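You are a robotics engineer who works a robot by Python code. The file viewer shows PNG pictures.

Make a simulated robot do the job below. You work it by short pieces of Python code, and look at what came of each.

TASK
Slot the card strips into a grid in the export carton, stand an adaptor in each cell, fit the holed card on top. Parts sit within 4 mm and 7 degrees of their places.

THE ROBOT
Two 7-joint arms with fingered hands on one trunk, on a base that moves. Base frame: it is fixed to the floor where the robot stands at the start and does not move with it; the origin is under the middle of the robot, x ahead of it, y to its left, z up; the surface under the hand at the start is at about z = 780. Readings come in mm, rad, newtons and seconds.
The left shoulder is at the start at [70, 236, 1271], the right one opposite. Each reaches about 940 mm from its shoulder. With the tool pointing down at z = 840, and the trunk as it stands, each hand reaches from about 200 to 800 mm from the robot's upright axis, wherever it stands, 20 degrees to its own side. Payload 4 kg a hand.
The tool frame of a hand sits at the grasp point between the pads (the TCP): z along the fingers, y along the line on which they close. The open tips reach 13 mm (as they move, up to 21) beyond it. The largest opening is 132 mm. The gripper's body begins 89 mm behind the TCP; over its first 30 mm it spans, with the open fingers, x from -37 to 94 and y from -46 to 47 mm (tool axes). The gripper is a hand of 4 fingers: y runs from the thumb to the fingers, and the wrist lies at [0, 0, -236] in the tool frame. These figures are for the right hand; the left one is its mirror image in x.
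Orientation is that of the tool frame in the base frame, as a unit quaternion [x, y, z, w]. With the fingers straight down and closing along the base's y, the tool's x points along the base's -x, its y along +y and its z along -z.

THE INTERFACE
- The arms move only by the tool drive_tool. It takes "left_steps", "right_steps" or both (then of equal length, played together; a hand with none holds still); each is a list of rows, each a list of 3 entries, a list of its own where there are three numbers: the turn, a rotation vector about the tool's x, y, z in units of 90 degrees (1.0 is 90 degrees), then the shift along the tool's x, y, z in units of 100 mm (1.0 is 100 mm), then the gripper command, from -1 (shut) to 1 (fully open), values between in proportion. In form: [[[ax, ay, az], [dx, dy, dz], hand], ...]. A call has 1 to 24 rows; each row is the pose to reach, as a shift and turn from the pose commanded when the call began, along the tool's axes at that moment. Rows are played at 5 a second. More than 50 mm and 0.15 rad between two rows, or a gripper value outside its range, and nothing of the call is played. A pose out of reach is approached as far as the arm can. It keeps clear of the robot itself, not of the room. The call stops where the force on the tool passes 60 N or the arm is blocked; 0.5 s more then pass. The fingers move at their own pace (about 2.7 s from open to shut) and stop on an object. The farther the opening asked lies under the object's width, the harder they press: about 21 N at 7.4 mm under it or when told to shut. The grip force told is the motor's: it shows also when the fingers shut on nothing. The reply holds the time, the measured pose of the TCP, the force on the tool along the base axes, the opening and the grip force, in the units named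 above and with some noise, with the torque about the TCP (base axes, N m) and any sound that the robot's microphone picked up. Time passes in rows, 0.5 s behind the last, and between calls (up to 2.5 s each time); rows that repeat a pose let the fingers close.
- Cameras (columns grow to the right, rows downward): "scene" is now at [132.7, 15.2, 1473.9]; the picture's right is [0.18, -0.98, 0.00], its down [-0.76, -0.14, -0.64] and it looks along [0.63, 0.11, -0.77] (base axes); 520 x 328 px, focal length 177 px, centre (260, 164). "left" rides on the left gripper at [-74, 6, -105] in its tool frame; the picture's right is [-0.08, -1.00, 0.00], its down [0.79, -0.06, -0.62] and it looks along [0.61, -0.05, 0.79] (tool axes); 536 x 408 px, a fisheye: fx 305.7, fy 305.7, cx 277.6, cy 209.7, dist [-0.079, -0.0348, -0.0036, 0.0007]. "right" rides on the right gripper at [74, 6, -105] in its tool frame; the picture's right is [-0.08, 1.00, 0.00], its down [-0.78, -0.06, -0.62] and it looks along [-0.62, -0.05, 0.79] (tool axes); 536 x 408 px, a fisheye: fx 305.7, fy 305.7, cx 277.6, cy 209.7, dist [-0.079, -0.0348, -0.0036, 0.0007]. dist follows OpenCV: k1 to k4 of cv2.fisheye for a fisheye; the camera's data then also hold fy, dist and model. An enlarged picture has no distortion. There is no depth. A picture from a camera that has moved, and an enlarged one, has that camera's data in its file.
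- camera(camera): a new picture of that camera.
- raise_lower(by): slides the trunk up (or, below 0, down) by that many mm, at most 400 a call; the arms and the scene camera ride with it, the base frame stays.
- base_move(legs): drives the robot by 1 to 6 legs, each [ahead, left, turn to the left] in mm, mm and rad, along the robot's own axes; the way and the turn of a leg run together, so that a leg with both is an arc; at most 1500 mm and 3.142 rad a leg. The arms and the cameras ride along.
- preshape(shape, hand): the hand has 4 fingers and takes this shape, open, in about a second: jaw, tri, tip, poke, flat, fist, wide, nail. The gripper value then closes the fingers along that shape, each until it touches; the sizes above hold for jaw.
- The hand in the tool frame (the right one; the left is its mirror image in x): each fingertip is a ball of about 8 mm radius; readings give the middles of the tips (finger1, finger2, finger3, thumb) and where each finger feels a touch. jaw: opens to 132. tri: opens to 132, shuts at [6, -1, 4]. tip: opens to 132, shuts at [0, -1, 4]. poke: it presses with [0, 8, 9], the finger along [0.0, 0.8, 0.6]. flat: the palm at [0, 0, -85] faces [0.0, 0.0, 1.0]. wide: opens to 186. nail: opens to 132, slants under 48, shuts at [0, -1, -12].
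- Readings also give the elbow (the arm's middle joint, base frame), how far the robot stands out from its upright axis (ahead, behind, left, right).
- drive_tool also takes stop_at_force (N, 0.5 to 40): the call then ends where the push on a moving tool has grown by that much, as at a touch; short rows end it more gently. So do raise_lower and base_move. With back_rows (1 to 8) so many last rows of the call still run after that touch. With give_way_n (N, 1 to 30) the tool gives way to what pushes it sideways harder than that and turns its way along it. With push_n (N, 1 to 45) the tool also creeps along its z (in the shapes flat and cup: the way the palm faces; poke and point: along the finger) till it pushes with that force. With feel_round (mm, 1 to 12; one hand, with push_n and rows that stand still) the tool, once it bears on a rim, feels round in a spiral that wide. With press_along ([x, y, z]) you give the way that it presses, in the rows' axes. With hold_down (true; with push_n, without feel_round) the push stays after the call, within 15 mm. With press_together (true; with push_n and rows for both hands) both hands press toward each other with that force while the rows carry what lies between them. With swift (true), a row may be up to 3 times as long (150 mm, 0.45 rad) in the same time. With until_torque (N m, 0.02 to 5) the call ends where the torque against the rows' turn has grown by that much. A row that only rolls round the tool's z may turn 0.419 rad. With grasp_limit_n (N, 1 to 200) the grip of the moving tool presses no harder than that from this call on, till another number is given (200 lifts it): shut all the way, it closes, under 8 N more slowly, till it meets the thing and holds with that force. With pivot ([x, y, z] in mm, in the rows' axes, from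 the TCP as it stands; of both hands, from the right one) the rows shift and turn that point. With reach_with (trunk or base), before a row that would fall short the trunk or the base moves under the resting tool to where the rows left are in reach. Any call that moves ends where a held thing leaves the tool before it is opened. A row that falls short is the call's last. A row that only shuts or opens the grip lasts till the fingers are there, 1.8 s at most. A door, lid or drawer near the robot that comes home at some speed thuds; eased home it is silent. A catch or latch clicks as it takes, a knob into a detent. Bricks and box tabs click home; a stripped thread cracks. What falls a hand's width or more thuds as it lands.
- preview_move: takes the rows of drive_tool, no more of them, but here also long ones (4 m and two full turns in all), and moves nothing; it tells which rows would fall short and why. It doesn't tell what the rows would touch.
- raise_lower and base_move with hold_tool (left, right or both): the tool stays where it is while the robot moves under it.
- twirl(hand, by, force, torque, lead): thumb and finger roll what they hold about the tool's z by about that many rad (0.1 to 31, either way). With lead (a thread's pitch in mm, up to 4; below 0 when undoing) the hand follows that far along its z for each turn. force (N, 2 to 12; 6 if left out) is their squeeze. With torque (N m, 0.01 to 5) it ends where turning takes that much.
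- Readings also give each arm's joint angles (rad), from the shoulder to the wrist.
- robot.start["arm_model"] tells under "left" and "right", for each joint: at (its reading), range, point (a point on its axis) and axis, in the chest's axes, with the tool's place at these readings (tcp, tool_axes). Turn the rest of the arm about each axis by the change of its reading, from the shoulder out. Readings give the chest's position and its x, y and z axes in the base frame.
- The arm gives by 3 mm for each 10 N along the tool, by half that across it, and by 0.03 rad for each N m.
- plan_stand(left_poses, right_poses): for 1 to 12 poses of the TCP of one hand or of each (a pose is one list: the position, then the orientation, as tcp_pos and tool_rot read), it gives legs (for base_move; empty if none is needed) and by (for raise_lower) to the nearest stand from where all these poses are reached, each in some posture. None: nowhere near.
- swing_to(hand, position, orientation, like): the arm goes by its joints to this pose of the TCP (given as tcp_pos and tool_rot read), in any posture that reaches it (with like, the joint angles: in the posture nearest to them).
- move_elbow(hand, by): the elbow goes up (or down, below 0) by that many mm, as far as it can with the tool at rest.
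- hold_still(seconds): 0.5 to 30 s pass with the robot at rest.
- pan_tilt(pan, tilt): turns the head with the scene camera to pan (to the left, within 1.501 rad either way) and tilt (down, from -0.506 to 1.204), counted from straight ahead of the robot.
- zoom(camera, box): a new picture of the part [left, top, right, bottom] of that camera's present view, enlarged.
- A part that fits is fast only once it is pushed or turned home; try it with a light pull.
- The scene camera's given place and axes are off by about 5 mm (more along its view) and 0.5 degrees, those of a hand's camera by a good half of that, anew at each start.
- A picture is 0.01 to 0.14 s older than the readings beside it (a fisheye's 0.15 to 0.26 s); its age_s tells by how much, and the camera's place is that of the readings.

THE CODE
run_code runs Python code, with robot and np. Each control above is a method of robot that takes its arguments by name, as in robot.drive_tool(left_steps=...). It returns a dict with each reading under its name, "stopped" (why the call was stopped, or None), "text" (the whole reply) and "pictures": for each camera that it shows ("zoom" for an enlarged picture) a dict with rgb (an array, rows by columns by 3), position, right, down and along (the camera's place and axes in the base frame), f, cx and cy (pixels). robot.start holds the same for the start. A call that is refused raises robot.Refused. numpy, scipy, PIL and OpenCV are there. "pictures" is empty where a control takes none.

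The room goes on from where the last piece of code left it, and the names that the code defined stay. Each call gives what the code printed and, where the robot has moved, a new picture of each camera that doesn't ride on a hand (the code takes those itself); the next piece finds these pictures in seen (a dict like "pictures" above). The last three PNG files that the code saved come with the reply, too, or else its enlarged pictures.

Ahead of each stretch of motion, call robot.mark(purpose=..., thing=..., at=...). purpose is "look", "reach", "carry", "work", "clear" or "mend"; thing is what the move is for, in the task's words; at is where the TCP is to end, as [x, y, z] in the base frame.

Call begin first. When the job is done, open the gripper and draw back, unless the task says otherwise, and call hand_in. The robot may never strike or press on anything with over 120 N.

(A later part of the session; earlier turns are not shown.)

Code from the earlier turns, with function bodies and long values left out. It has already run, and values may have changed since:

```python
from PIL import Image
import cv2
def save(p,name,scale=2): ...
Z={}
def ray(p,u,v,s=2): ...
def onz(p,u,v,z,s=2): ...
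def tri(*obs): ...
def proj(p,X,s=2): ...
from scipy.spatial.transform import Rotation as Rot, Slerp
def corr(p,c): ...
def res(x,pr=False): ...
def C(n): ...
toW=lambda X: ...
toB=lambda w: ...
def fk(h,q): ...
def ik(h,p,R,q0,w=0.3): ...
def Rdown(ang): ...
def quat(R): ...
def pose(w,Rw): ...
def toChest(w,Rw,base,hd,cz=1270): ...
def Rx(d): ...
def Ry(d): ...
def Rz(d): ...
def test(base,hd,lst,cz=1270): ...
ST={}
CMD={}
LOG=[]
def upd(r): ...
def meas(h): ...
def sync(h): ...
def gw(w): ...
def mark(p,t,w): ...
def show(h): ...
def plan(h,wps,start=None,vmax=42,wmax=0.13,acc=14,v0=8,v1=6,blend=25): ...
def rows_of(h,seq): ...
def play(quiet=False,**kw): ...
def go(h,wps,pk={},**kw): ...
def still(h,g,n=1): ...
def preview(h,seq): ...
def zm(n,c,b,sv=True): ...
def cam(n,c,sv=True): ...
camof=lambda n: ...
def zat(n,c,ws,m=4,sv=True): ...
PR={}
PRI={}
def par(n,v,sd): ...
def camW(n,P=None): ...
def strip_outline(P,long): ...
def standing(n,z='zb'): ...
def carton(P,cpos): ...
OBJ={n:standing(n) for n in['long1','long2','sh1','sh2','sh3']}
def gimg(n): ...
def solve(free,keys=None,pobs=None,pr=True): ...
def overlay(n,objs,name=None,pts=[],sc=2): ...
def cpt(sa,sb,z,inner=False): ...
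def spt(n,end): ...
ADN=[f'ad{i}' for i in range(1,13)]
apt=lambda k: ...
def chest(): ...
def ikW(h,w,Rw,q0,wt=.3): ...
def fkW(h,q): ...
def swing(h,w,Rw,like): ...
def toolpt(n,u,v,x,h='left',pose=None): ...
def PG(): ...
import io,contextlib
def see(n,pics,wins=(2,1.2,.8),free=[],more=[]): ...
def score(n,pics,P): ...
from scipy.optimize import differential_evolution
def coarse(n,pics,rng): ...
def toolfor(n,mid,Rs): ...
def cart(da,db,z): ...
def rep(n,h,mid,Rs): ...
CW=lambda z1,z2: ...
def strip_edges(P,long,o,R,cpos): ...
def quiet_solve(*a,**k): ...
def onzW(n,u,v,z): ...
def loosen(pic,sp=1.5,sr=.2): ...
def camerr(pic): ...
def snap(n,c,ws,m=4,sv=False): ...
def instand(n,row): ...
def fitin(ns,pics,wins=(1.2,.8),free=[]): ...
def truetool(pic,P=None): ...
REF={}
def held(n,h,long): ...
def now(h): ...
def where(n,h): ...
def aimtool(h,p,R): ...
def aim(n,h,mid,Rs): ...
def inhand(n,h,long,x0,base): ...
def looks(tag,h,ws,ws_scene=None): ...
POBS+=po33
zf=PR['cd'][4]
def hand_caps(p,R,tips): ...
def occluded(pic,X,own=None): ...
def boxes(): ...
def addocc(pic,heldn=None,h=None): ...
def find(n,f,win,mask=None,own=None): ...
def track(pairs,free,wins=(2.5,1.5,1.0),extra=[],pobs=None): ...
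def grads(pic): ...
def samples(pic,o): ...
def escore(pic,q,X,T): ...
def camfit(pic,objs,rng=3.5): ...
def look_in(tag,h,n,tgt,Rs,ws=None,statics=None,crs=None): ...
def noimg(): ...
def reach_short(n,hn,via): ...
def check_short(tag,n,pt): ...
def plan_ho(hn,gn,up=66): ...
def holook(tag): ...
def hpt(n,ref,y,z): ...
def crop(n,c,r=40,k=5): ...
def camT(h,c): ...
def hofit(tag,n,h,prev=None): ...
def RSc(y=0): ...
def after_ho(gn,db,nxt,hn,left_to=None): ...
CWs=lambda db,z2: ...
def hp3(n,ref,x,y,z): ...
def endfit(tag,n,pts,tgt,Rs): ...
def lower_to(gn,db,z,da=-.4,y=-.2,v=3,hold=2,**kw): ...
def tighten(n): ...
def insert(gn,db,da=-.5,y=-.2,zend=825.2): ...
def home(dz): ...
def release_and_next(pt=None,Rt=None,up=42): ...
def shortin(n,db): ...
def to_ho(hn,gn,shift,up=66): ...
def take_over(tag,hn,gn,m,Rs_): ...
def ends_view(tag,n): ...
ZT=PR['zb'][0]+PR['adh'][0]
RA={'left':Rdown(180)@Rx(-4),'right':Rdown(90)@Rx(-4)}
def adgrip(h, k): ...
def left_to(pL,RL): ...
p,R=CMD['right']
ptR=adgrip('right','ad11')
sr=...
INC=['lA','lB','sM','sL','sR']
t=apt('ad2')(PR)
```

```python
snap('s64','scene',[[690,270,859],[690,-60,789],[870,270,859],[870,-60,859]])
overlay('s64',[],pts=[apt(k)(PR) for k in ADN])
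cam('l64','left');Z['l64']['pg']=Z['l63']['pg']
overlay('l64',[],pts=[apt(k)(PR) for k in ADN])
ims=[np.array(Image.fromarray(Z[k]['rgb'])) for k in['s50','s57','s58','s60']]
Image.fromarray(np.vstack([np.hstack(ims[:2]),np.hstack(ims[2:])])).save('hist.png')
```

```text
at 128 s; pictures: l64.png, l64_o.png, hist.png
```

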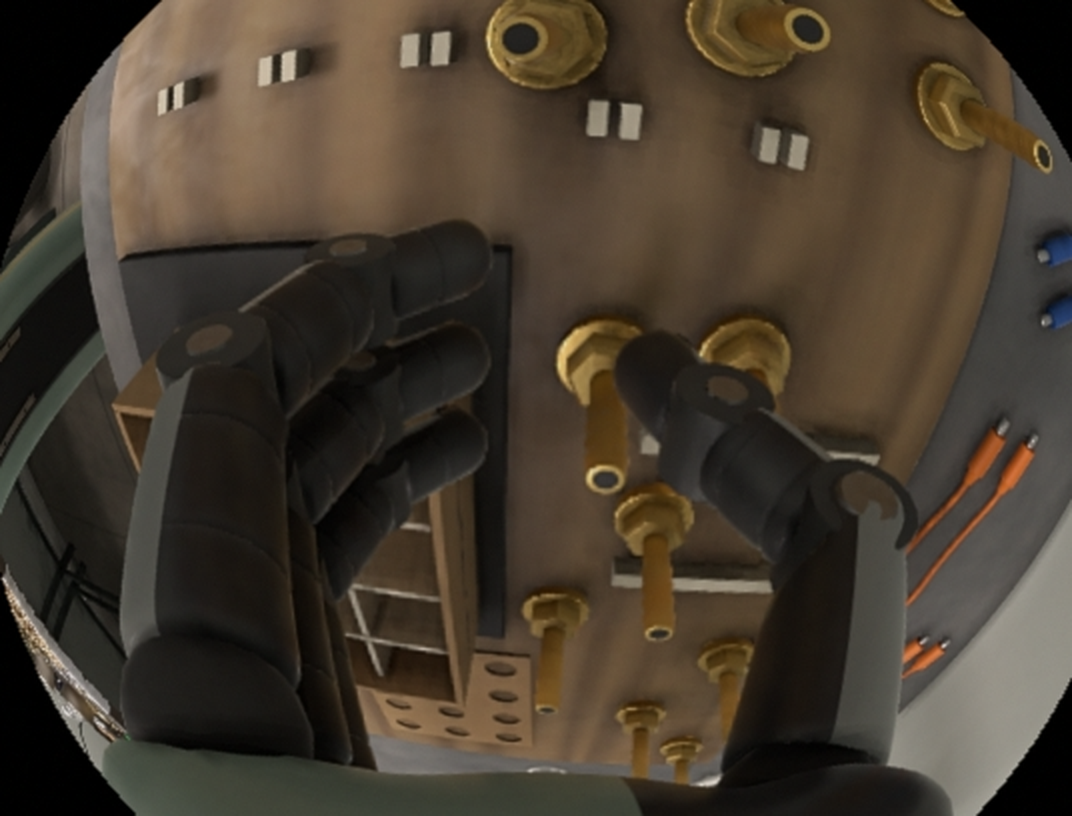

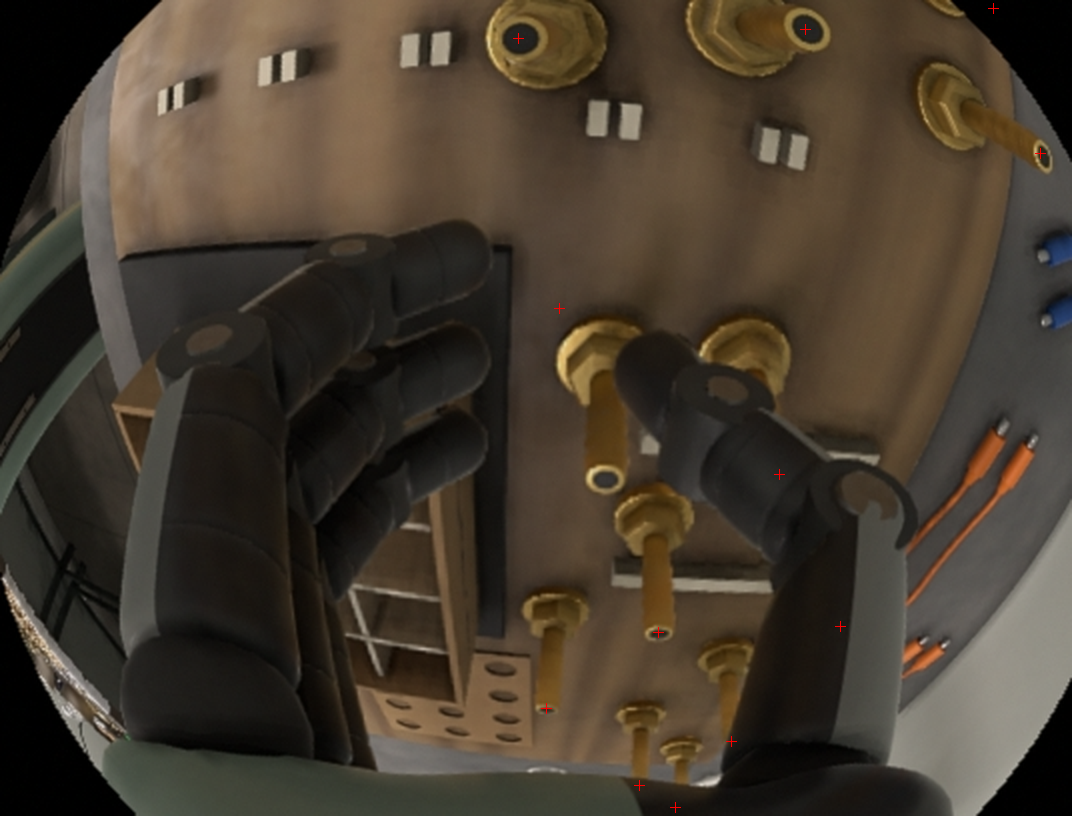

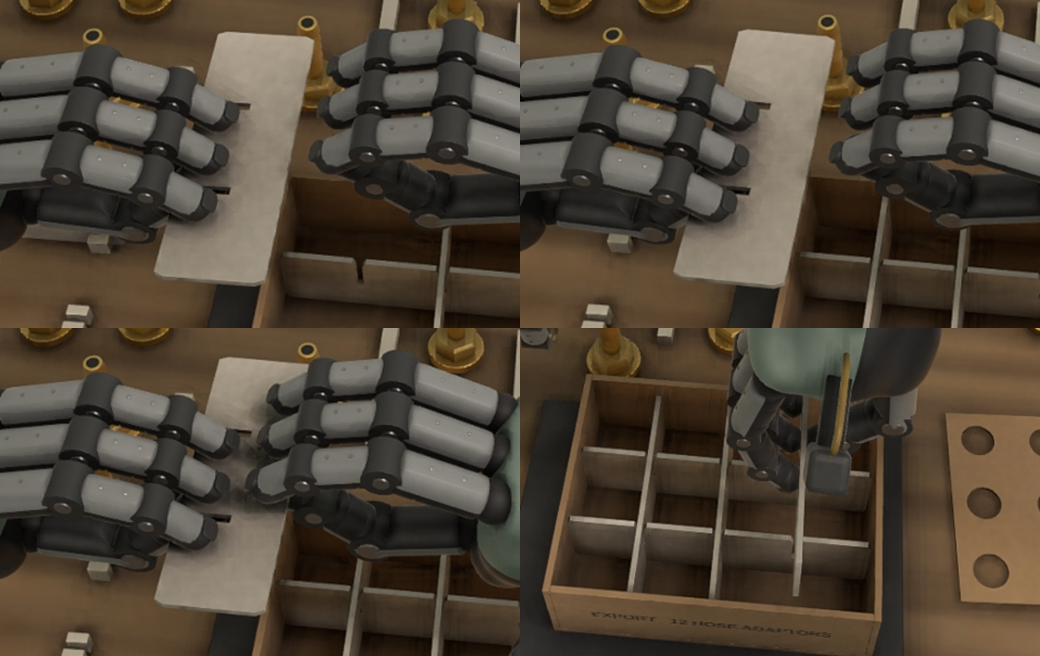

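```python
new2=onzW('l64',605,479,ZT); print(new2)
tiles=[]
for k in['s49','s52','s53','s54','s56','l50','l57','l58','r55','s60','s59','s63']:
    q=camW(k);im=Z[k]['rgb'].copy()
    for X,c in[(np.r_[PR['ad2'],793],(255,0,0)),(apt('ad2')(PR),(255,0,0)),(np.r_[new2[:2],793],(0,255,0)),(new2,(0,255,0))]:
        u=proj(q,X,1)[0]
        if np.abs(u).max()<3000: cv2.drawMarker(im,tuple(u.round().astype(int).tolist()),c,cv2.MARKER_CROSS,12,2)
    im=cv2.resize(im,(300,240));cv2.putText(im,k+' '+Z[k]['pg'].split('_')[-1],(5,232),0,.5,(255,255,0),1);tiles.append(im)
Image.fromarray(np.vstack([np.hstack(tiles[i:i+4]) for i in(0,4,8)])).save('hist.png')
print([l for t in LOG[-16:] for l in t.split('\n') if 'sound' in l or 'heard' in l])
```

```text
[741.27  53.12 858.74]
[]
at 128 s; pictures: hist.png
```

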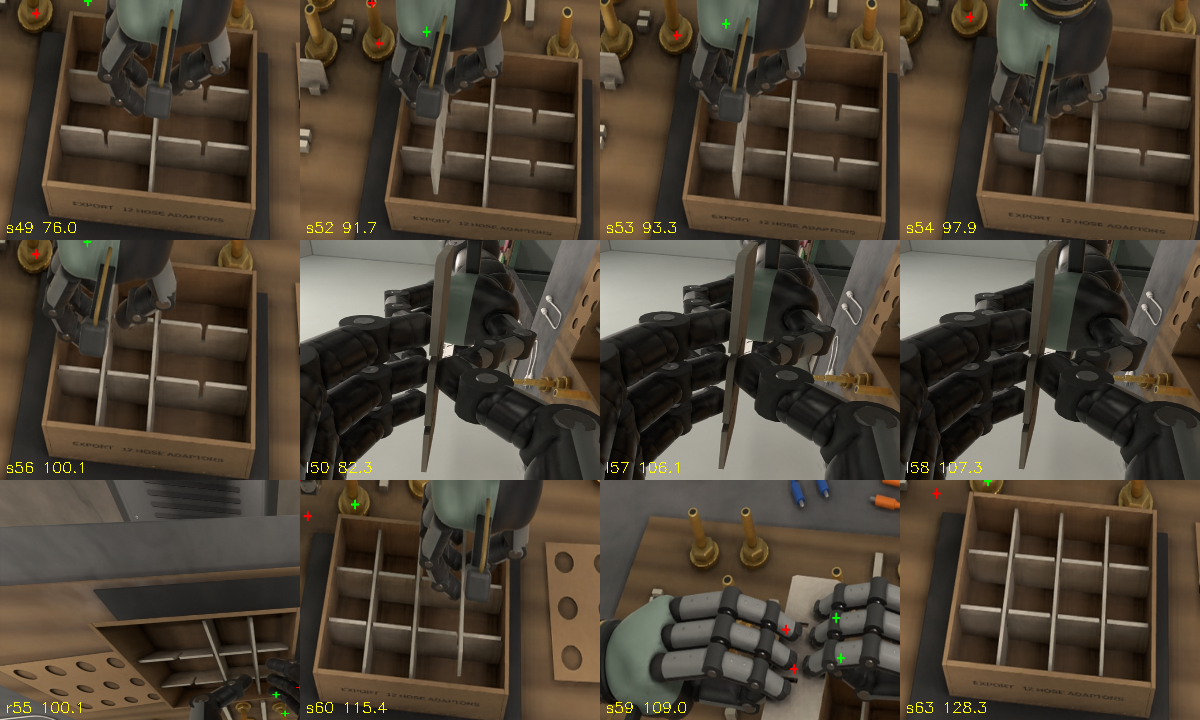

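```python
tiles=[]
for k in['s57','r50','r57','r58']:
    q=camW(k);im=Z[k]['rgb'].copy()
    for X,c in[(np.r_[PR['ad2'],793],(255,0,0)),(apt('ad2')(PR),(255,0,0)),(np.r_[new2[:2],793],(0,255,0)),(new2,(0,255,0))]:
        u=proj(q,X,1)[0]
        if np.abs(u).max()<3000: cv2.drawMarker(im,tuple(u.round().astype(int).tolist()),c,cv2.MARKER_CROSS,8,1)
    if k[0]=='r': im=im[330:536,0:200]
    tiles.append(cv2.resize(im,(520,400)))
Image.fromarray(np.vstack([np.hstack(tiles[:2]),np.hstack(tiles[2:])])).save('hist.png')
for t in LOG:
    if t.startswith('clock: 115.4') or 'clock: 115.4' in t or 'clock: 110' in t: print(t)
```

```text
clock: 110.5
left_tcp_pos: [574.6, 209.8, 984.2]
left_tool_rot: [0.658, 0.076, 0.088, 0.744]
left_wrist_force: [1.5, -0.5, -0.7]
left_mean force: [-0.01, 0.13, 0.08]
left_ft_torque: [-0.01, -0.01, 0.01]
left_opening: 15.6
left_gripper_force: 0.1
left_shape: jaw
left_fingertips: [[-23.0, 15.9, 4.8], [-0.5, 16.2, 4.6], [23.0, 15.5, 6.0], [-0.5, -17.9, 3.7]]
left_joint angles: [0.45, 1.26, -1.166, 1.81, 0.045, 1.068, 0.871]
left_elbow: [239.6, 549.5, 1158.8]
right_tcp_pos: [603.4, 182.4, 984.2]
right_tool_rot: [-0.078, 0.65, 0.751, -0.086]
right_wrist_force: [0.2, 0.1, 0.2]
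right_mean force: [-0.3, -0.36, -0.18]
right_ft_torque: [-0.02, 0.02, 0.0]
right_opening: 0.0
right_gripper_force: 14.8
right_shape: jaw
right_fingertips: [[23.0, 6.8, 6.1], [0.1, 6.8, 4.6], [-23.1, 7.0, 4.9], [0.4, -9.7, 2.9]]
right_touch: [[23.8, 1.4, 4.5], [-0.3, 0.7, 4.7], [-22.6, 1.4, 4.3], [0.6, -2.4, 3.9]]
right_joint angles: [0.876, 0.569, -1.588, 1.66, 0.091, 0.632, 0.913]
right_elbow: [551.6, -370.1, 1074.6]
left joints allow a turn about the tool's z of: [4.189, -2.618]
trunk travel left (down, up): [-752.0, 188.0]
robot x, y, heading: [192.7, -25.4, 0.159]
stands out: [517.0, 288.0, 633.0, 464.0]
chest position: [193.7, -22.2, 1274.3]
chest axes: [[0.988, 0.1541, -0.0028], [-0.1541, 0.9881, -0.0011], [0.0026, 0.0015, 1.0]]
head pan, tilt: [0.176, 0.878]
clock: 115.4
left_tcp_pos: [676.8, 272.6, 886.2]
left_tool_rot: [0.784, -0.62, -0.02, 0.027]
left_wrist_force: [-0.4, 0.9, 0.8]
left_mean force: [0.38, -0.12, 0.32]
left_ft_torque: [-0.03, -0.04, -0.02]
left_opening: 26.1
left_gripper_force: 0.0
left_shape: jaw
left_fingertips: [[-22.7, 21.0, 4.6], [-0.1, 20.8, 5.0], [23.1, 21.9, 4.6], [-0.1, -23.3, 4.7]]
left_joint angles: [1.785, 0.606, -2.124, 1.684, -1.15, 0.187, -0.438]
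left_elbow: [488.3, 437.0, 1319.7]
right_tcp_pos: [630.0, 72.7, 904.4]
right_tool_rot: [-0.116, 0.991, 0.061, -0.01]
right_wrist_force: [0.0, -0.8, 0.2]
right_mean force: [0.0, 0.1, -0.19]
right_ft_torque: [0.0, 0.01, 0.02]
right_opening: 0.0
right_gripper_force: 15.4
right_shape: jaw
right_fingertips: [[23.0, 6.8, 6.1], [0.1, 6.8, 4.6], [-23.1, 7.0, 4.9], [0.1, -8.1, 2.6]]
right_touch: [[23.3, 1.8, 4.1], [-0.1, 0.8, 4.4], [-22.6, 2.2, 3.6], [0.9, -1.8, 3.5]]
right_joint angles: [1.684, 0.211, -1.876, 1.805, -1.148, 0.054, 1.511]
right_elbow: [642.0, -235.7, 1299.3]
left joints allow a turn about the tool's z of: [2.618, -3.491]
right joints allow a turn about the tool's z of: [1.571, -4.887]
trunk travel left (down, up): [-752.0, 188.0]
robot x, y, heading: [192.7, -25.4, 0.159]
stands out: [600.0, 288.0, 495.0, 341.0]
chest position: [194.9, -23.4, 1271.4]
chest axes: [[0.988, 0.1541, -0.0041], [-0.1541, 0.9881, -0.0008], [0.0039, 0.0014, 1.0]]
head pan, tilt: [0.176, 0.878]
at 128 s; pictures: hist.png
```

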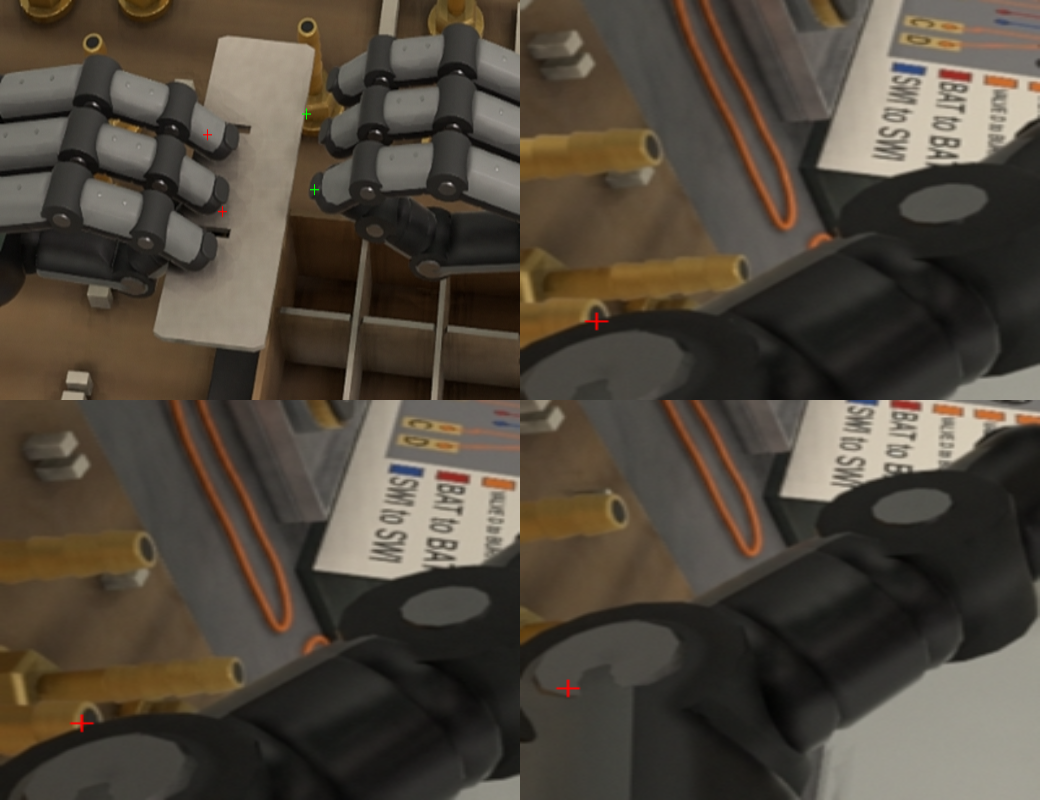

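```python
from scipy import ndimage as ndi
par('ad2',new2[:2],[10,10]); POBS=[o for o in POBS if not any(o[0]==n and (o[2],o[3])==uv for n,uv in [('b',(594,305)),('r1',(670,892)),('l10',(847,39)),('l12',(276,680)),('s12',(62,491))])]
par('add',[18.5,4.5],[2,2])
def ad_edges(P,bot,ax,cpos):
    Rf,tf=P['add'];u=np.cross(ax,[0,1,0]);u/=np.linalg.norm(u);v=np.cross(ax,u);N=24;th=np.arange(N+1)*2*np.pi/N
    D=np.cos(th)[:,None]*u+np.sin(th)[:,None]*v;c=cpos-bot;ch=c-ax*(c@ax);cs=((D[:-1]+D[1:])/2)@ch/np.linalg.norm(ch)
    T_=bot+ax*tf+D*Rf*1.005;B_=bot+D*Rf*1.005
    return np.concatenate([np.stack([T_[:-1],T_[1:]],1),np.stack([B_[:-1],B_[1:]],1)]),np.r_[cs>-.45,(cs>.4)&(np.linalg.norm(ch)>40)]
for k in ADN: OBJ[k]=(lambda k:lambda P,cpos: ad_edges(P,np.r_[P[k],P['zb'][0]],np.array([0,0,1.]),cpos))(k)
def bore(pic,X,maxd=8):
    q=camW(pic);im=ndi.gaussian_filter(Z[pic]['rgb'].astype(float),(.7,.7,0));u0=proj(q,X,1)[0]
    dd=X-q['position'];pxmm=np.linalg.norm(proj(q,X+[1,0,0],1)[0]-u0),np.linalg.norm(proj(q,X+[0,1,0],1)[0]-u0);area=np.pi*3.6**2*pxmm[0]*pxmm[1]
    m=(im[...,0]-im[...,2]<.30*im[...,0]+4)&(im.max(2)<125);L,n=ndi.label(m);best=None
    for i,sl in enumerate(ndi.find_objects(L),1):
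        mm=L[sl]==i;A=mm.sum()
        if not .35*area<A<1.9*area or A<.55*mm.size: continue
        c=np.array(ndi.center_of_mass(mm))[::-1]+[sl[1].start+.5,sl[0].start+.5];d=np.linalg.norm(onzW(pic,*(c*2),X[2])-X)
        if d<maxd and(best is None or d<best[0]): best=(d,c*2,A/area)
    return best
for k in['ad2','ad1','ad3','ad8']:
    t=apt(k)(PR); snap('l65'+k,'left',[t+[22,22,-70],t+[-22,-22,-70],t+[-22,22,-70],t+[22,-22,-70],t+[8,8,0],t+[-8,-8,0]]);addocc('l65'+k); print(k,bore('l65'+k,t))
po=[('l65'+k,apt(k),*bore('l65'+k,apt(k)(PR))[1]) for k in['ad2','ad1','ad3','ad8']]
for k in['ad1','ad3','ad8']: PRI[k]=(PR[k].copy(),np.array([.5,.5]))
track([('l65'+k,k) for k in['ad2','ad1','ad3','ad8']],['add','ad1','ad2','ad3','ad8',Z['l63']['pg']],wins=(1.5,1,.7),pobs=po);print(camerr('l63'))
overlay('l65ad2',['ad2'],pts=[apt('ad2')(PR)]);overlay('l65ad8',['ad8'],pts=[apt('ad8')(PR)])
```

```text
ad2 (np.float64(0.8019092056921185), array([502.18, 923.81]), np.float64(1.1106160687195943))
ad1 (np.float64(0.4202525586709554), array([340.53, 408.02]), np.float64(1.1710361201794492))
ad3 (np.float64(0.8017590327598982), array([725.56, 404.04]), np.float64(1.124502530499687))
ad8 (np.float64(1.9926838514535616), array([548.06, 957.43]), np.float64(1.0506068714012995))
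add [18.62  1.62] +- [0.06 0.14]
ad1 [710.53 172.3 ] +- [0.31 0.31]
ad2 [741.22  53.29] +- [0.3  0.31]
ad3 [771.83 186.88] +- [0.31 0.31]
ad8 [773.63 -27.8 ] +- [0.37 0.39]
l65ad2/ad2 36 0.34; l65ad1/ad1 22 0.97; l65ad3/ad3 45 0.71; l65ad8/ad8 36 0.47
(array([-0.22, -0.28, -0.53]), array([0.11, 0.11, 0.01]))
at 128 s; pictures: l65ad2_o.png, l65ad8_o.png
```

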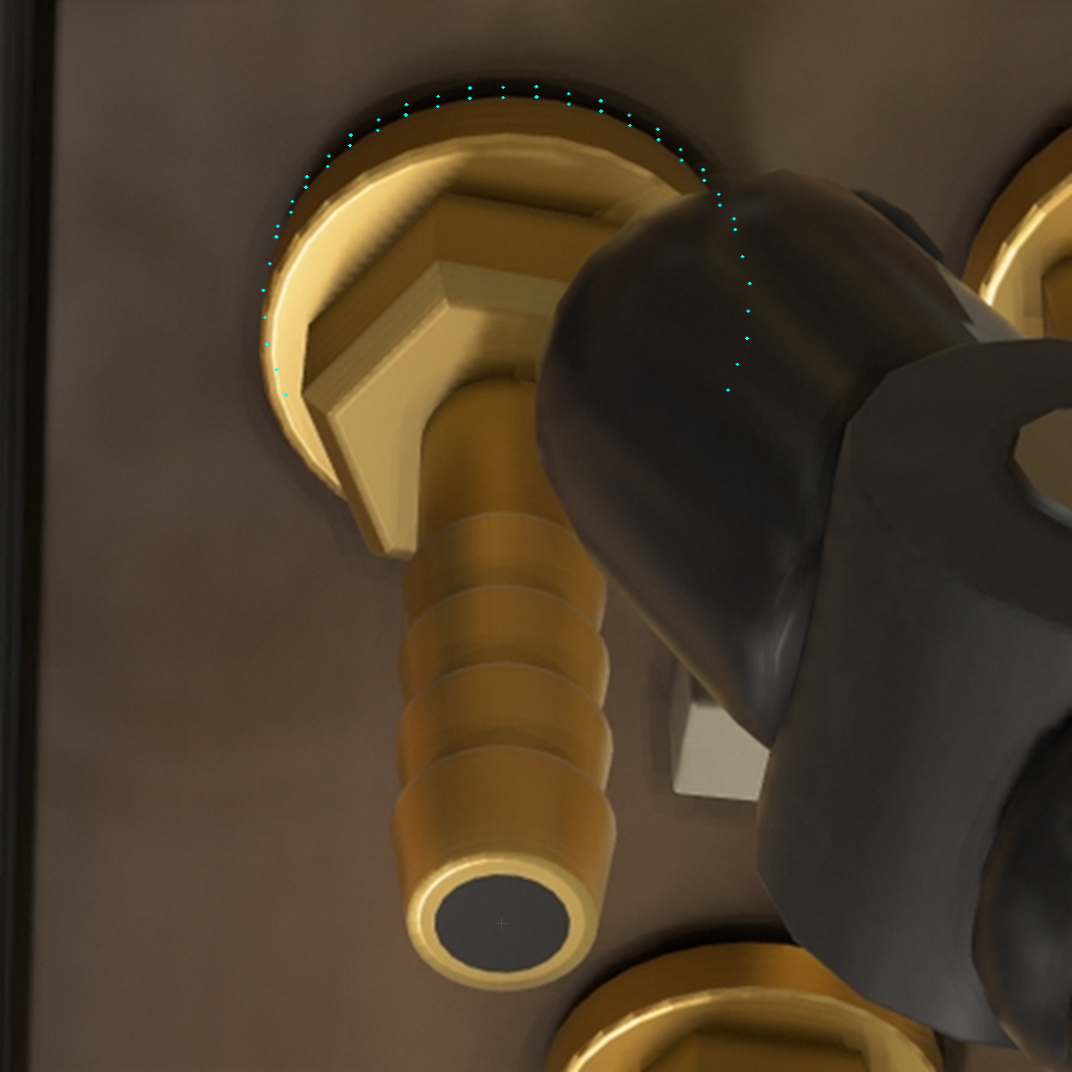

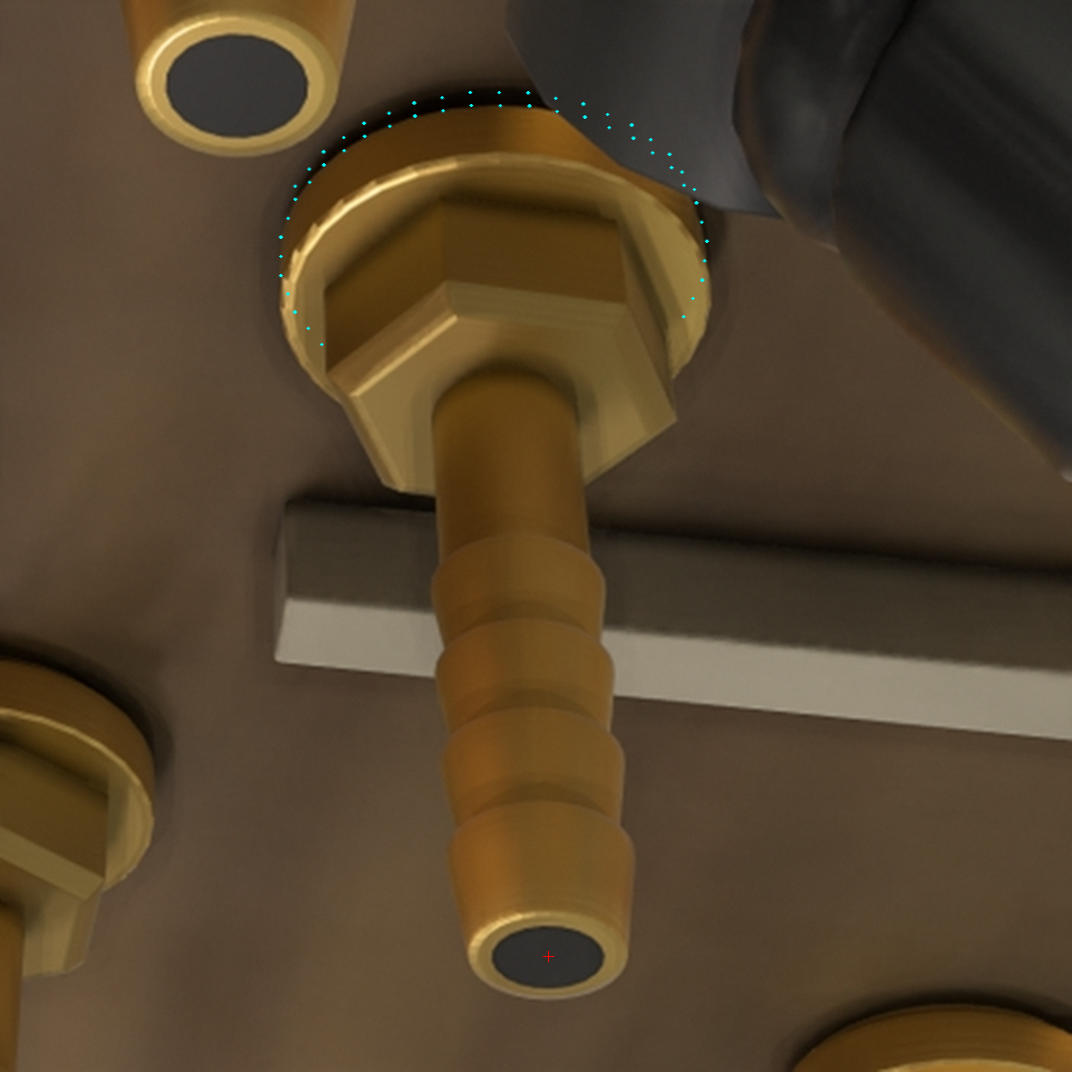

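```python
def ad_edges(P,bot,ax,cpos):
    Rf,tf=P['add'];u=np.cross(ax,[0,1,0]);u/=np.linalg.norm(u);v=np.cross(ax,u);N=24;th=np.arange(N+1)*2*np.pi/N
    D=np.cos(th)[:,None]*u+np.sin(th)[:,None]*v;c=cpos-bot;ch=c-ax*(c@ax);cs=((D[:-1]+D[1:])/2)@ch/np.linalg.norm(ch)
    T_=bot+ax*tf+D*Rf*1.005;B_=bot+ax*1.2+D*Rf*1.005
    return np.concatenate([np.stack([T_[:-1],T_[1:]],1),np.stack([B_[:-1],B_[1:]],1)]),np.r_[cs>-.45,(cs>.4)&(np.linalg.norm(ch)>40)]
PR['add'][:]=[18.7,6.5]
track([('l65'+k,k) for k in['ad2','ad1','ad3','ad8']],['add','ad2',Z['l63']['pg']],wins=(1.2,.8,.6),pobs=po)
def spot(h,k,tag):
    """stem top as this hand's camera sees it; gives its place in the tool frame"""
    t=apt(k)(PR); pic=h[0]+tag; snap(pic,h,[t+[s*16,u*16,0] for s in(-1,1) for u in(-1,1)],m=12); REF[h]=pic
    b=bore(pic,t)
    if b is None: save(Z[pic],'miss.png'); raise RuntimeError('adaptor not where expected')
    X=onzW(pic,*b[1],ZT); p,R=now(h); return X,R.T@(X-p)
def descend(h,k,tag,via=[]):
    pt=adgrip(h,k); mark('reach','adaptor',pt)
    seq=plan(h,via+[(pt+[0,0,20],RA[h],gw(26),14),(pt,RA[h],gw(26),7)],v1=2,blend=14)
    play(**{h:seq+[seq[-1]]*2})
    X,xt=spot(h,k,tag); want=RA[h].T@np.array([0,0,6.5])+[0,-.8,4]; print(k,'seen',X,'in tool',xt,'want',want)
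    d=RA[h]@(xt-want); overlay(h[0]+tag,[],pts=[X]); return d
d=descend('left','ad2','66',via=[(adgrip('left','ad2')+[0,0,33],None,gw(26),24)]); print(d)
```

```text
add [18.55  7.01] +- [0.02 0.1 ]
ad2 [741.34  53.3 ] +- [0.07 0.06]
l65ad2/ad2 35 0.23; l65ad1/ad1 22 0.26; l65ad3/ad3 48 0.41; l65ad8/ad8 44 0.43
left W[741.61  49.46 855.1 ] err[ 0.8  -3.84 -1.19] rot[-0.03 -0.08 -0.37] F[ 0.08 -0.53  0.1 ] open 26.1 gf 0.1 q[ 1.7   0.44 -2.11  1.52 -1.11  0.2  -0.41] stop=None t=130.1
ad2 seen [740.3   53.77 858.74] in tool [-3.52  1.65 -3.22] want [ 0.   -0.35 -2.48]
[-1.94  3.52  0.88]
at 130 s; pictures: scene, l66_o.png
```

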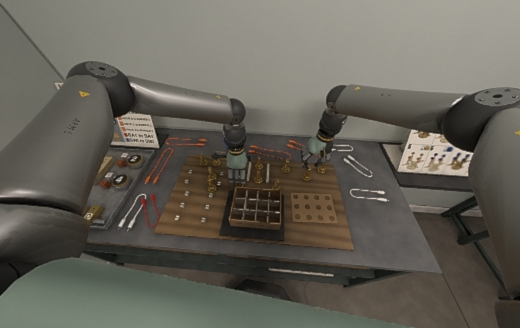

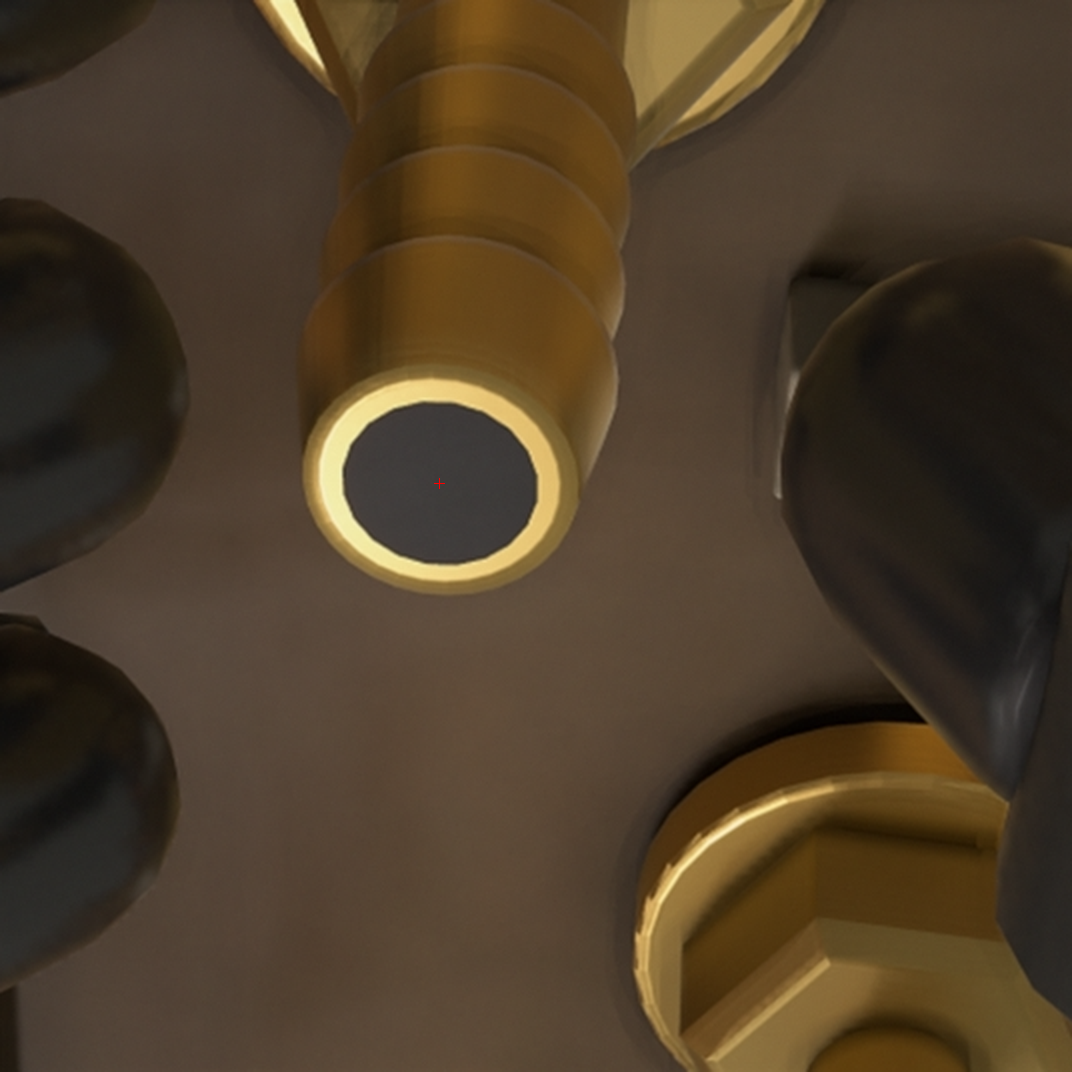

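```python
def rebase(h,dp,rot=True):
    """my record of the command was off by dp: shift the record, not the arm"""
    p,R=CMD[h]; Rm=meas(h)[1]
    CMD[h]=(p+dp,Rot.from_rotvec(.7*Rot.from_matrix(Rm@R.T).as_rotvec()).as_matrix()@R if rot else R)
WANT=np.array([0,-.35,-2.48])
def pinch(h,k,tag,d):
    for it in range(2):
        if np.hypot(d[0],d[1])<1.5: break
        p=CMD[h][0]+d*[.85,.85,.5]; rebase(h,-d*[.85,.85,.5]); p=CMD[h][0]+d*[.85,.85,.5]
        play(**{h:[(p,RA[h],gw(26))]*2}); X,xt=spot(h,k,tag+str(it)); d=RA[h]@(xt-WANT); print('in tool',xt,d)
    p=CMD[h][0]+d*[.7,.7,0]
    play(**{h:[(p,RA[h],gw(26)),(p,RA[h],-1),(p,RA[h],-1),(p,RA[h],-1)]},grasp_limit_n=14); print(ST[h+'_fingertips'],ST.get(h+'_touch'))
pinch('left','ad2','67',d)
t=apt('ad2')(PR); snap('l68','left',[t+[30,25,-70],t+[-30,25,-70],t+[30,-25,0],t+[-30,-25,0]],sv=True); snap('s68','scene',[t+[30,45,-70],t+[-50,-45,-70],t+[30,-45,40],t+[-30,45,40]],sv=True)
```

```text
left W[739.31  53.53 857.1 ] err[-1.51  0.23  0.81] rot[-0.05 -0.24 -0.37] F[ 1.41  0.28 -0.4 ] open 26.1 gf 0.1 q[ 1.7   0.45 -2.11  1.54 -1.11  0.19 -0.41] stop=None t=130.7
in tool [-0.84 -0.03 -2.11] [-0.35  0.84 -0.34]
left W[738.68  53.89 856.8 ] err[-1.9  -0.    0.51] rot[-0.12 -0.15 -0.28] F[0.87 0.2  0.1 ] open 5.9 gf 13.9 q[ 1.7   0.45 -2.11  1.54 -1.11  0.19 -0.41] stop=None t=132.6
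  | left_touch: [-, [0.6, 9.8, 5.1], -, [1.3, -4.1, 3.3]]
[[-22.9, 1.8, 3.6], [-0.5, 14.8, 4.9], [23.2, 3.8, 3.5], [0.2, -12.0, 2.8]] [None, [0.6, 9.8, 5.1], None, [1.3, -4.1, 3.3]]
at 133 s; pictures: scene, l68.png, s68.png
```

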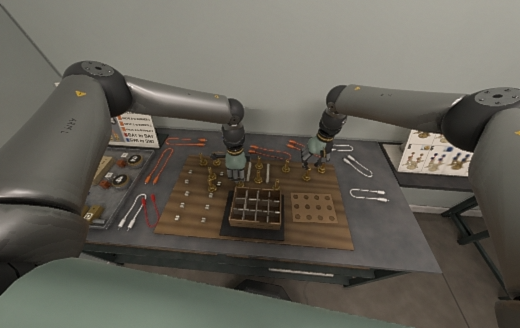

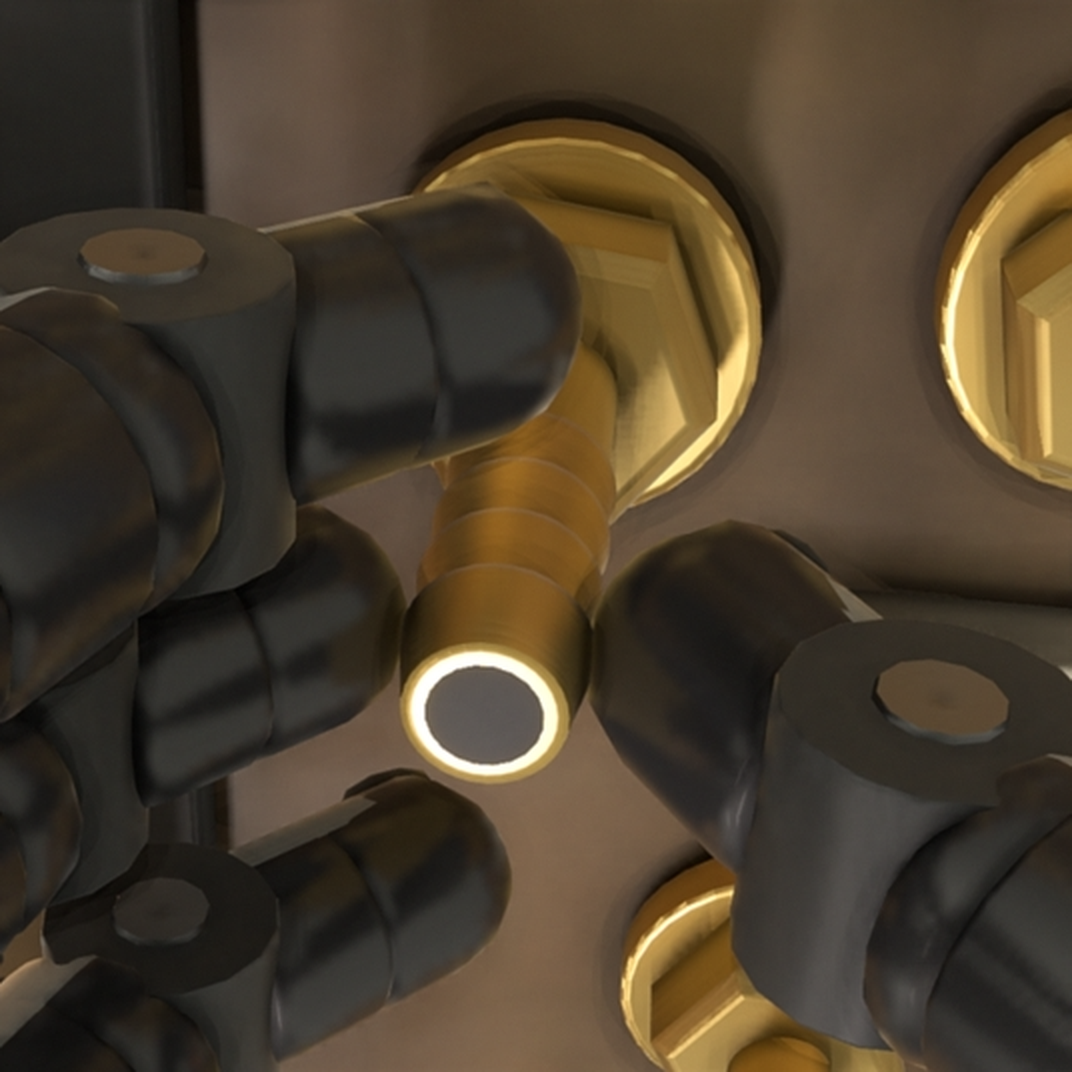

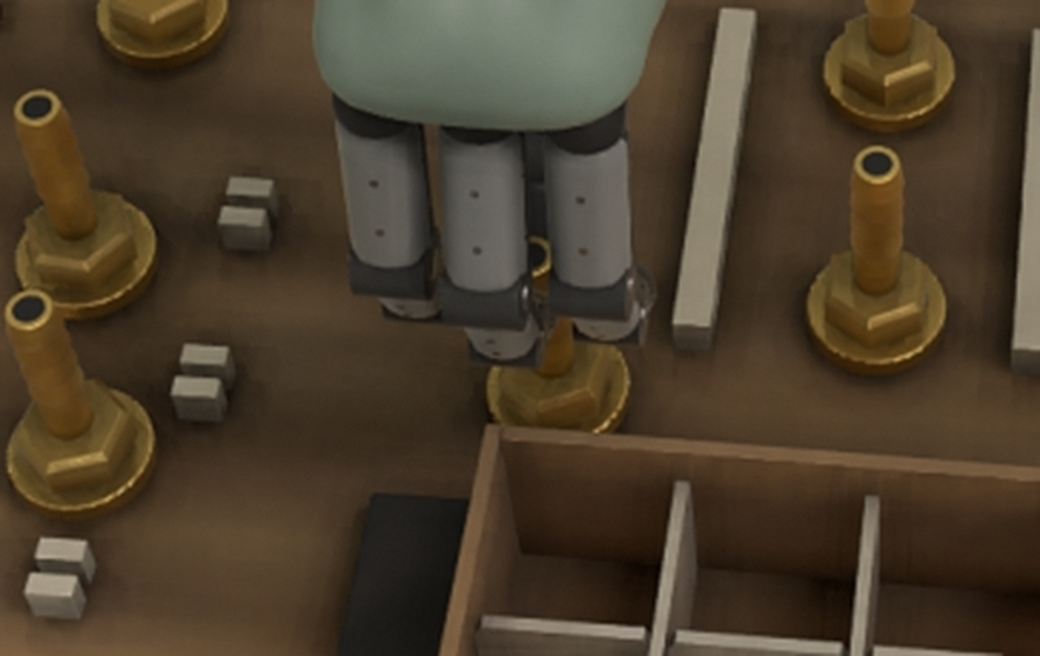

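```python
HAD=float(PR['adh'][0]); PLACED=[]; TODO=list(ADN)
def cell(i,j,z):
    """i: 0 near..2 far, j: 0 left..3 right; middle of the cell as the strips now stand"""
    c=PR['carton'];Rc=Rz(-c[2])[:2,:2];loc=lambda n:Rc@(PR[n][:2]-c[:2]);a0=(i-1)*45.;b0=67.5-45*j
    A_=[-67.5]+[loc(n)[0]-np.radians(PR[n][2]-c[2])*b0+.5*np.radians(PR[n][3])*46 for n in['lA','lB']]+[67.5]
    B_=[90.]+[loc(n)[1]+np.radians(PR[n][2]-c[2]+90)*a0-.5*np.radians(PR[n][3])*46 for n in['sL','sM','sR']]+[-90.]
    return cart((A_[i]+A_[i+1])/2,(B_[j]+B_[j+1])/2,z)
def adpose(P,n,p,R):
    x=P[n];ax=R@Rot.from_rotvec(np.radians([x[3],x[4],0])).apply([0,0,1.]);top=p+R@x[:3];return top,top+ax*HAD,-ax
def adtool(n,h,bot):
    x=PR[n];Rh=Rot.from_rotvec(np.radians([x[3],x[4],0])).as_matrix();R=(Rdown(180) if h=='left' else Rdown(90))@Rh.T
    return np.array(bot)+[0,0,HAD]-R@x[:3],R
AH0={'left':np.array([0,2.6,-2.5,4.5,0]),'right':np.array([0,2.6,-2.5,4.5,0])}
def carry_ad(h,k,i,j):
    n='h'+k;par(n,AH0[h],[1.5,1.,1.2,3,3]);TODO.remove(k)
    p0=CMD[h][0];ph,Rh=adtool(n,h,cell(i,j,863));pf,_=adtool(n,h,cell(i,j,zf))
    zc=864.  # flange bottom on the way: over the rim, and over any stem near the way
    for X,zt_ in [(PR[o],ZT) for o in TODO]+[(c[:2],zf+HAD) for c in PLACED]:
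        d=ph[:2]-p0[:2];t=np.clip((X-p0[:2])@d/(d@d),0,1)
        if np.linalg.norm(p0[:2]+t*d-X)<36 and 0<t<1: zc=max(zc,zt_+7)
    zt_=zc+6+HAD-2.5
    mark('carry','adaptor',pf)
    seq=plan(h,[([p0[0],p0[1],zt_],None,-1,26),([ph[0],ph[1],zt_],Rh,-1,38)]+([(ph,Rh,-1,10)] if zt_-ph[2]>3 else []),blend=16,v1=3,acc=12)
    play(**{h:seq+[seq[-1]]*3})
def look_ad(h,k,i,j,tag,zb=863,img=True):
    n='h'+k;c=cell(i,j,850);hp,sp=h[0]+tag,'s'+tag
    snap(hp,h,[c+[s*55,u*55,0] for s in(-1,1) for u in(-1,1)]+[CMD[h][0]+[0,0,12]]);REF[h]=hp
    snap(sp,'scene',[c+[s*62,u*75,0] for s in(-1,1) for u in(-1,1)]+[CMD[h][0]])
    for pic in(hp,sp):
        addocc(pic);top,bot,ax=adpose(PR,n,*now(h))
        Z[pic]['caps']+=[(X-[0,0,48],X,7.5) for X in [q+[0,0,HAD] for q in PLACED]+[apt(o)(PR) for o in TODO]]
        Z[pic]['caps0']=list(Z[pic]['caps']);Z[pic]['caps']+=[(bot+ax*8,bot+ax*9,21.),(bot+ax*15,top,8.)]
    st=['carton']+INC;camfit(hp,st)
    with contextlib.redirect_stdout(io.StringIO()): track([(p,o) for p in(hp,sp) for o in st],INC+[Z[hp]['pg'],Z[sp]['pg']],wins=(1.3,.8),pobs=[])
    for pic in(hp,sp):
        Z[pic]['caps']=Z[pic]['caps0'];OBJ[n+'@'+pic]=(lambda P,cpos,hp=hp: ad_edges(P,*adpose(P,n,*truetool(hp,P))[1:],cpos))
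    top=adpose(PR,n,*now(h))[0];b=bore(hp,top,6)
    if b is None: print('no bore');po=[]
    else: po=[(hp,lambda P:adpose(P,n,*truetool(hp,P))[0],*b[1])]
    i_t={pic:samples(pic,n+'@'+pic) for pic in(hp,sp)};Q={pic:camW(pic) for pic in(hp,sp)};tp=now(h);x0=PR[n].copy();rg=np.array([3,2.5,2,5,5])
    def sc(x):
        P={**PR,n:x0+x*rg};top,bot,ax=adpose(P,n,*tp);t=0
        for pic in(hp,sp):
            E,_=ad_edges(P,bot,ax,Q[pic]['position']);ii,tt=i_t[pic];d=E[ii,1]-E[ii,0];t+=escore(pic,Q[pic],E[ii,0]+tt[:,None]*d,d/np.linalg.norm(d,axis=1)[:,None])
        if b is not None: t-=.6*np.linalg.norm(proj(Q[hp],top)[0]-b[1])
        return -t+2*x[2]**2
    s=differential_evolution(sc,[(-1,1)]*5,popsize=14,maxiter=60,tol=.003,seed=1,polish=False);PR[n]=x0+s.x*rg
    track([(p,n+'@'+p) for p in(hp,sp)],[n],wins=(.9,.6),pobs=po)
    top,bot,ax=adpose(PR,n,*now(h));print('bottom off',bot-cell(i,j,zb),'lean',np.degrees(ax[:2]),'true-cmd',now(h)[0]-CMD[h][0],'true-read',now(h)[0]-meas(h)[0])
    overlay(hp,[n+'@'+hp]+st,pts=[top]);overlay(sp,[n+'@'+sp]+st,pts=[top])
    A1=Image.open(hp+'_o.png').resize((656,656),Image.LANCZOS);A2=Image.open(sp+'_o.png').crop((220,0,820,656));im=Image.new('RGB',(1256,656));im.paste(A1,(0,0));im.paste(A2,(656,0))
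    import os;os.remove(hp+'_o.png');os.remove(sp+'_o.png');im.save('view.png')
for n in INC: PRI[n]=(PR[n].copy(),np.array([1.,1,1,1.5]))
carry_ad('left','ad2',0,1); look_ad('left','ad2',0,1,'69')
```

```text
left W[575.58  -9.28 930.7 ] err[-1.99  1.59  0.49] rot[-0.19  0.17 -0.37] F[-0.24 -0.56  0.  ] open 2.8 gf 14.4 q[ 1.81  0.46 -1.94  2.14 -1.23  0.12  0.15] stop=None t=135.6
  | left_touch: [-, [0.2, 10.7, 4.9], -, [0.1, -1.5, 3.4]]
camfit l69 [0.81 1.42 0.33] [ 0.03  0.04 -0.19] [('carton', 49), ('lA', 45), ('lB', 64), ('sM', 27), ('sL', 69), ('sR', 14)]
had2 [-0.46  5.17 -2.63 10.31  0.5 ] +- [0.29 0.16 0.32 0.17 0.23]
l69/had2@l69 42 0.13; s69/had2@s69 22 0.10
bottom off [3.75 0.84 2.22] lean [-5.64  0.73] true-cmd [-0.68  1.45  1.54] true-read [ 1.31 -0.14  1.05]
at 136 s; pictures: scene, view.png
```

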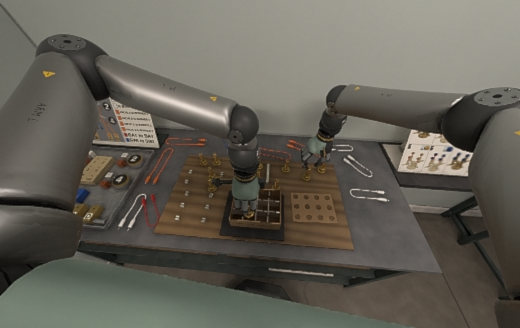

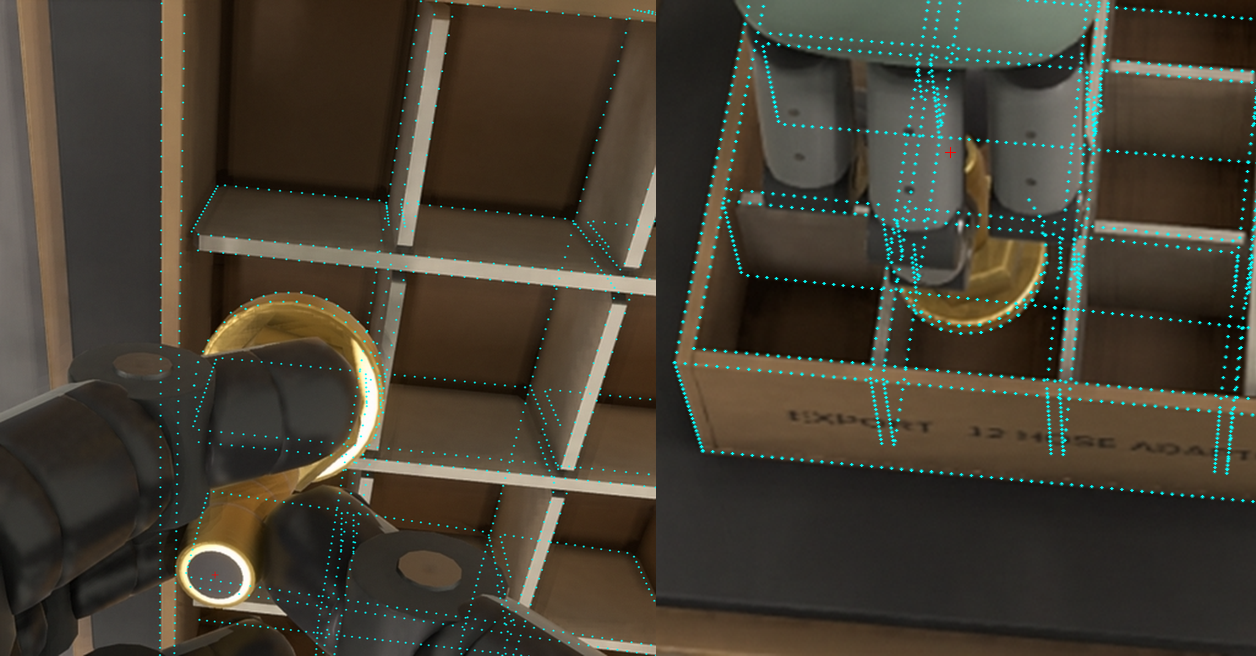

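```python
def put_ad(h,k,i,j,gain=.8):
    n='h'+k;pn,Rn=now(h);e=pn-CMD[h][0]
    def cmdfor(z):
        p,R=adtool(n,h,cell(i,j,z));return p-e*gain,R@Rn.T@CMD[h][1]
    pa,Ra=cmdfor(858);pb,_=cmdfor(zf+5);pc,_=cmdfor(zf-1.2)
    seq=plan(h,[(pa,Ra,-1,8),(pa-[0,0,14],Ra,-1,4),(pb,Ra,-1,5),(pc,Ra,-1,1.8)],v0=4,v1=1.5,blend=1,wmax=.09);print(len(seq))
    r=play(**{h:seq+[seq[-1]]*2},stop_at_force=3.5);print(r.get(h+'_mean force'),ST[h+'_fingertips'])
    b=adpose(PR,n,*meas(h))[1];print('bottom by reading',b-cell(i,j,zf));return b[2]-zf
put_ad('left','ad2',0,1)
t=cell(0,1,zf+HAD); snap('l70','left',[t+[40,40,-30],t+[-30,40,-30],t+[40,-25,0],t+[-30,-25,0]],sv=True)
```

```text
21
STOPPED stopped in row 22 (left hand): the force on the tool changed by as much as was asked; the commanded pose now lies on the row's line, as far along as the tool got
left W[576.35 -13.28 868.4 ] err[0. 0. 0.] rot[0. 0. 0.] F[ 0.58 -0.14 -0.1 ] open 1.5 gf 14.2 q[ 1.67  0.41 -2.01  1.97 -1.17  0.11  0.04] stop=stopped in row 22 (left hand): the force on the tool changed by as much as was asked; the commanded pose now lies on the row's line, as far along as the tool got t=140.5
  | left_touch: [-, [-0.7, 9.9, 4.9], -, [-0.1, -3.3, 3.7]]
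None [[-23.2, -4.4, 1.6], [-0.7, 14.5, 6.0], [23.4, -1.0, 2.7], [-0.3, -9.7, 3.1]]
bottom by reading [-3.25 -2.12  0.67]
at 140 s; pictures: scene, l70.png
```

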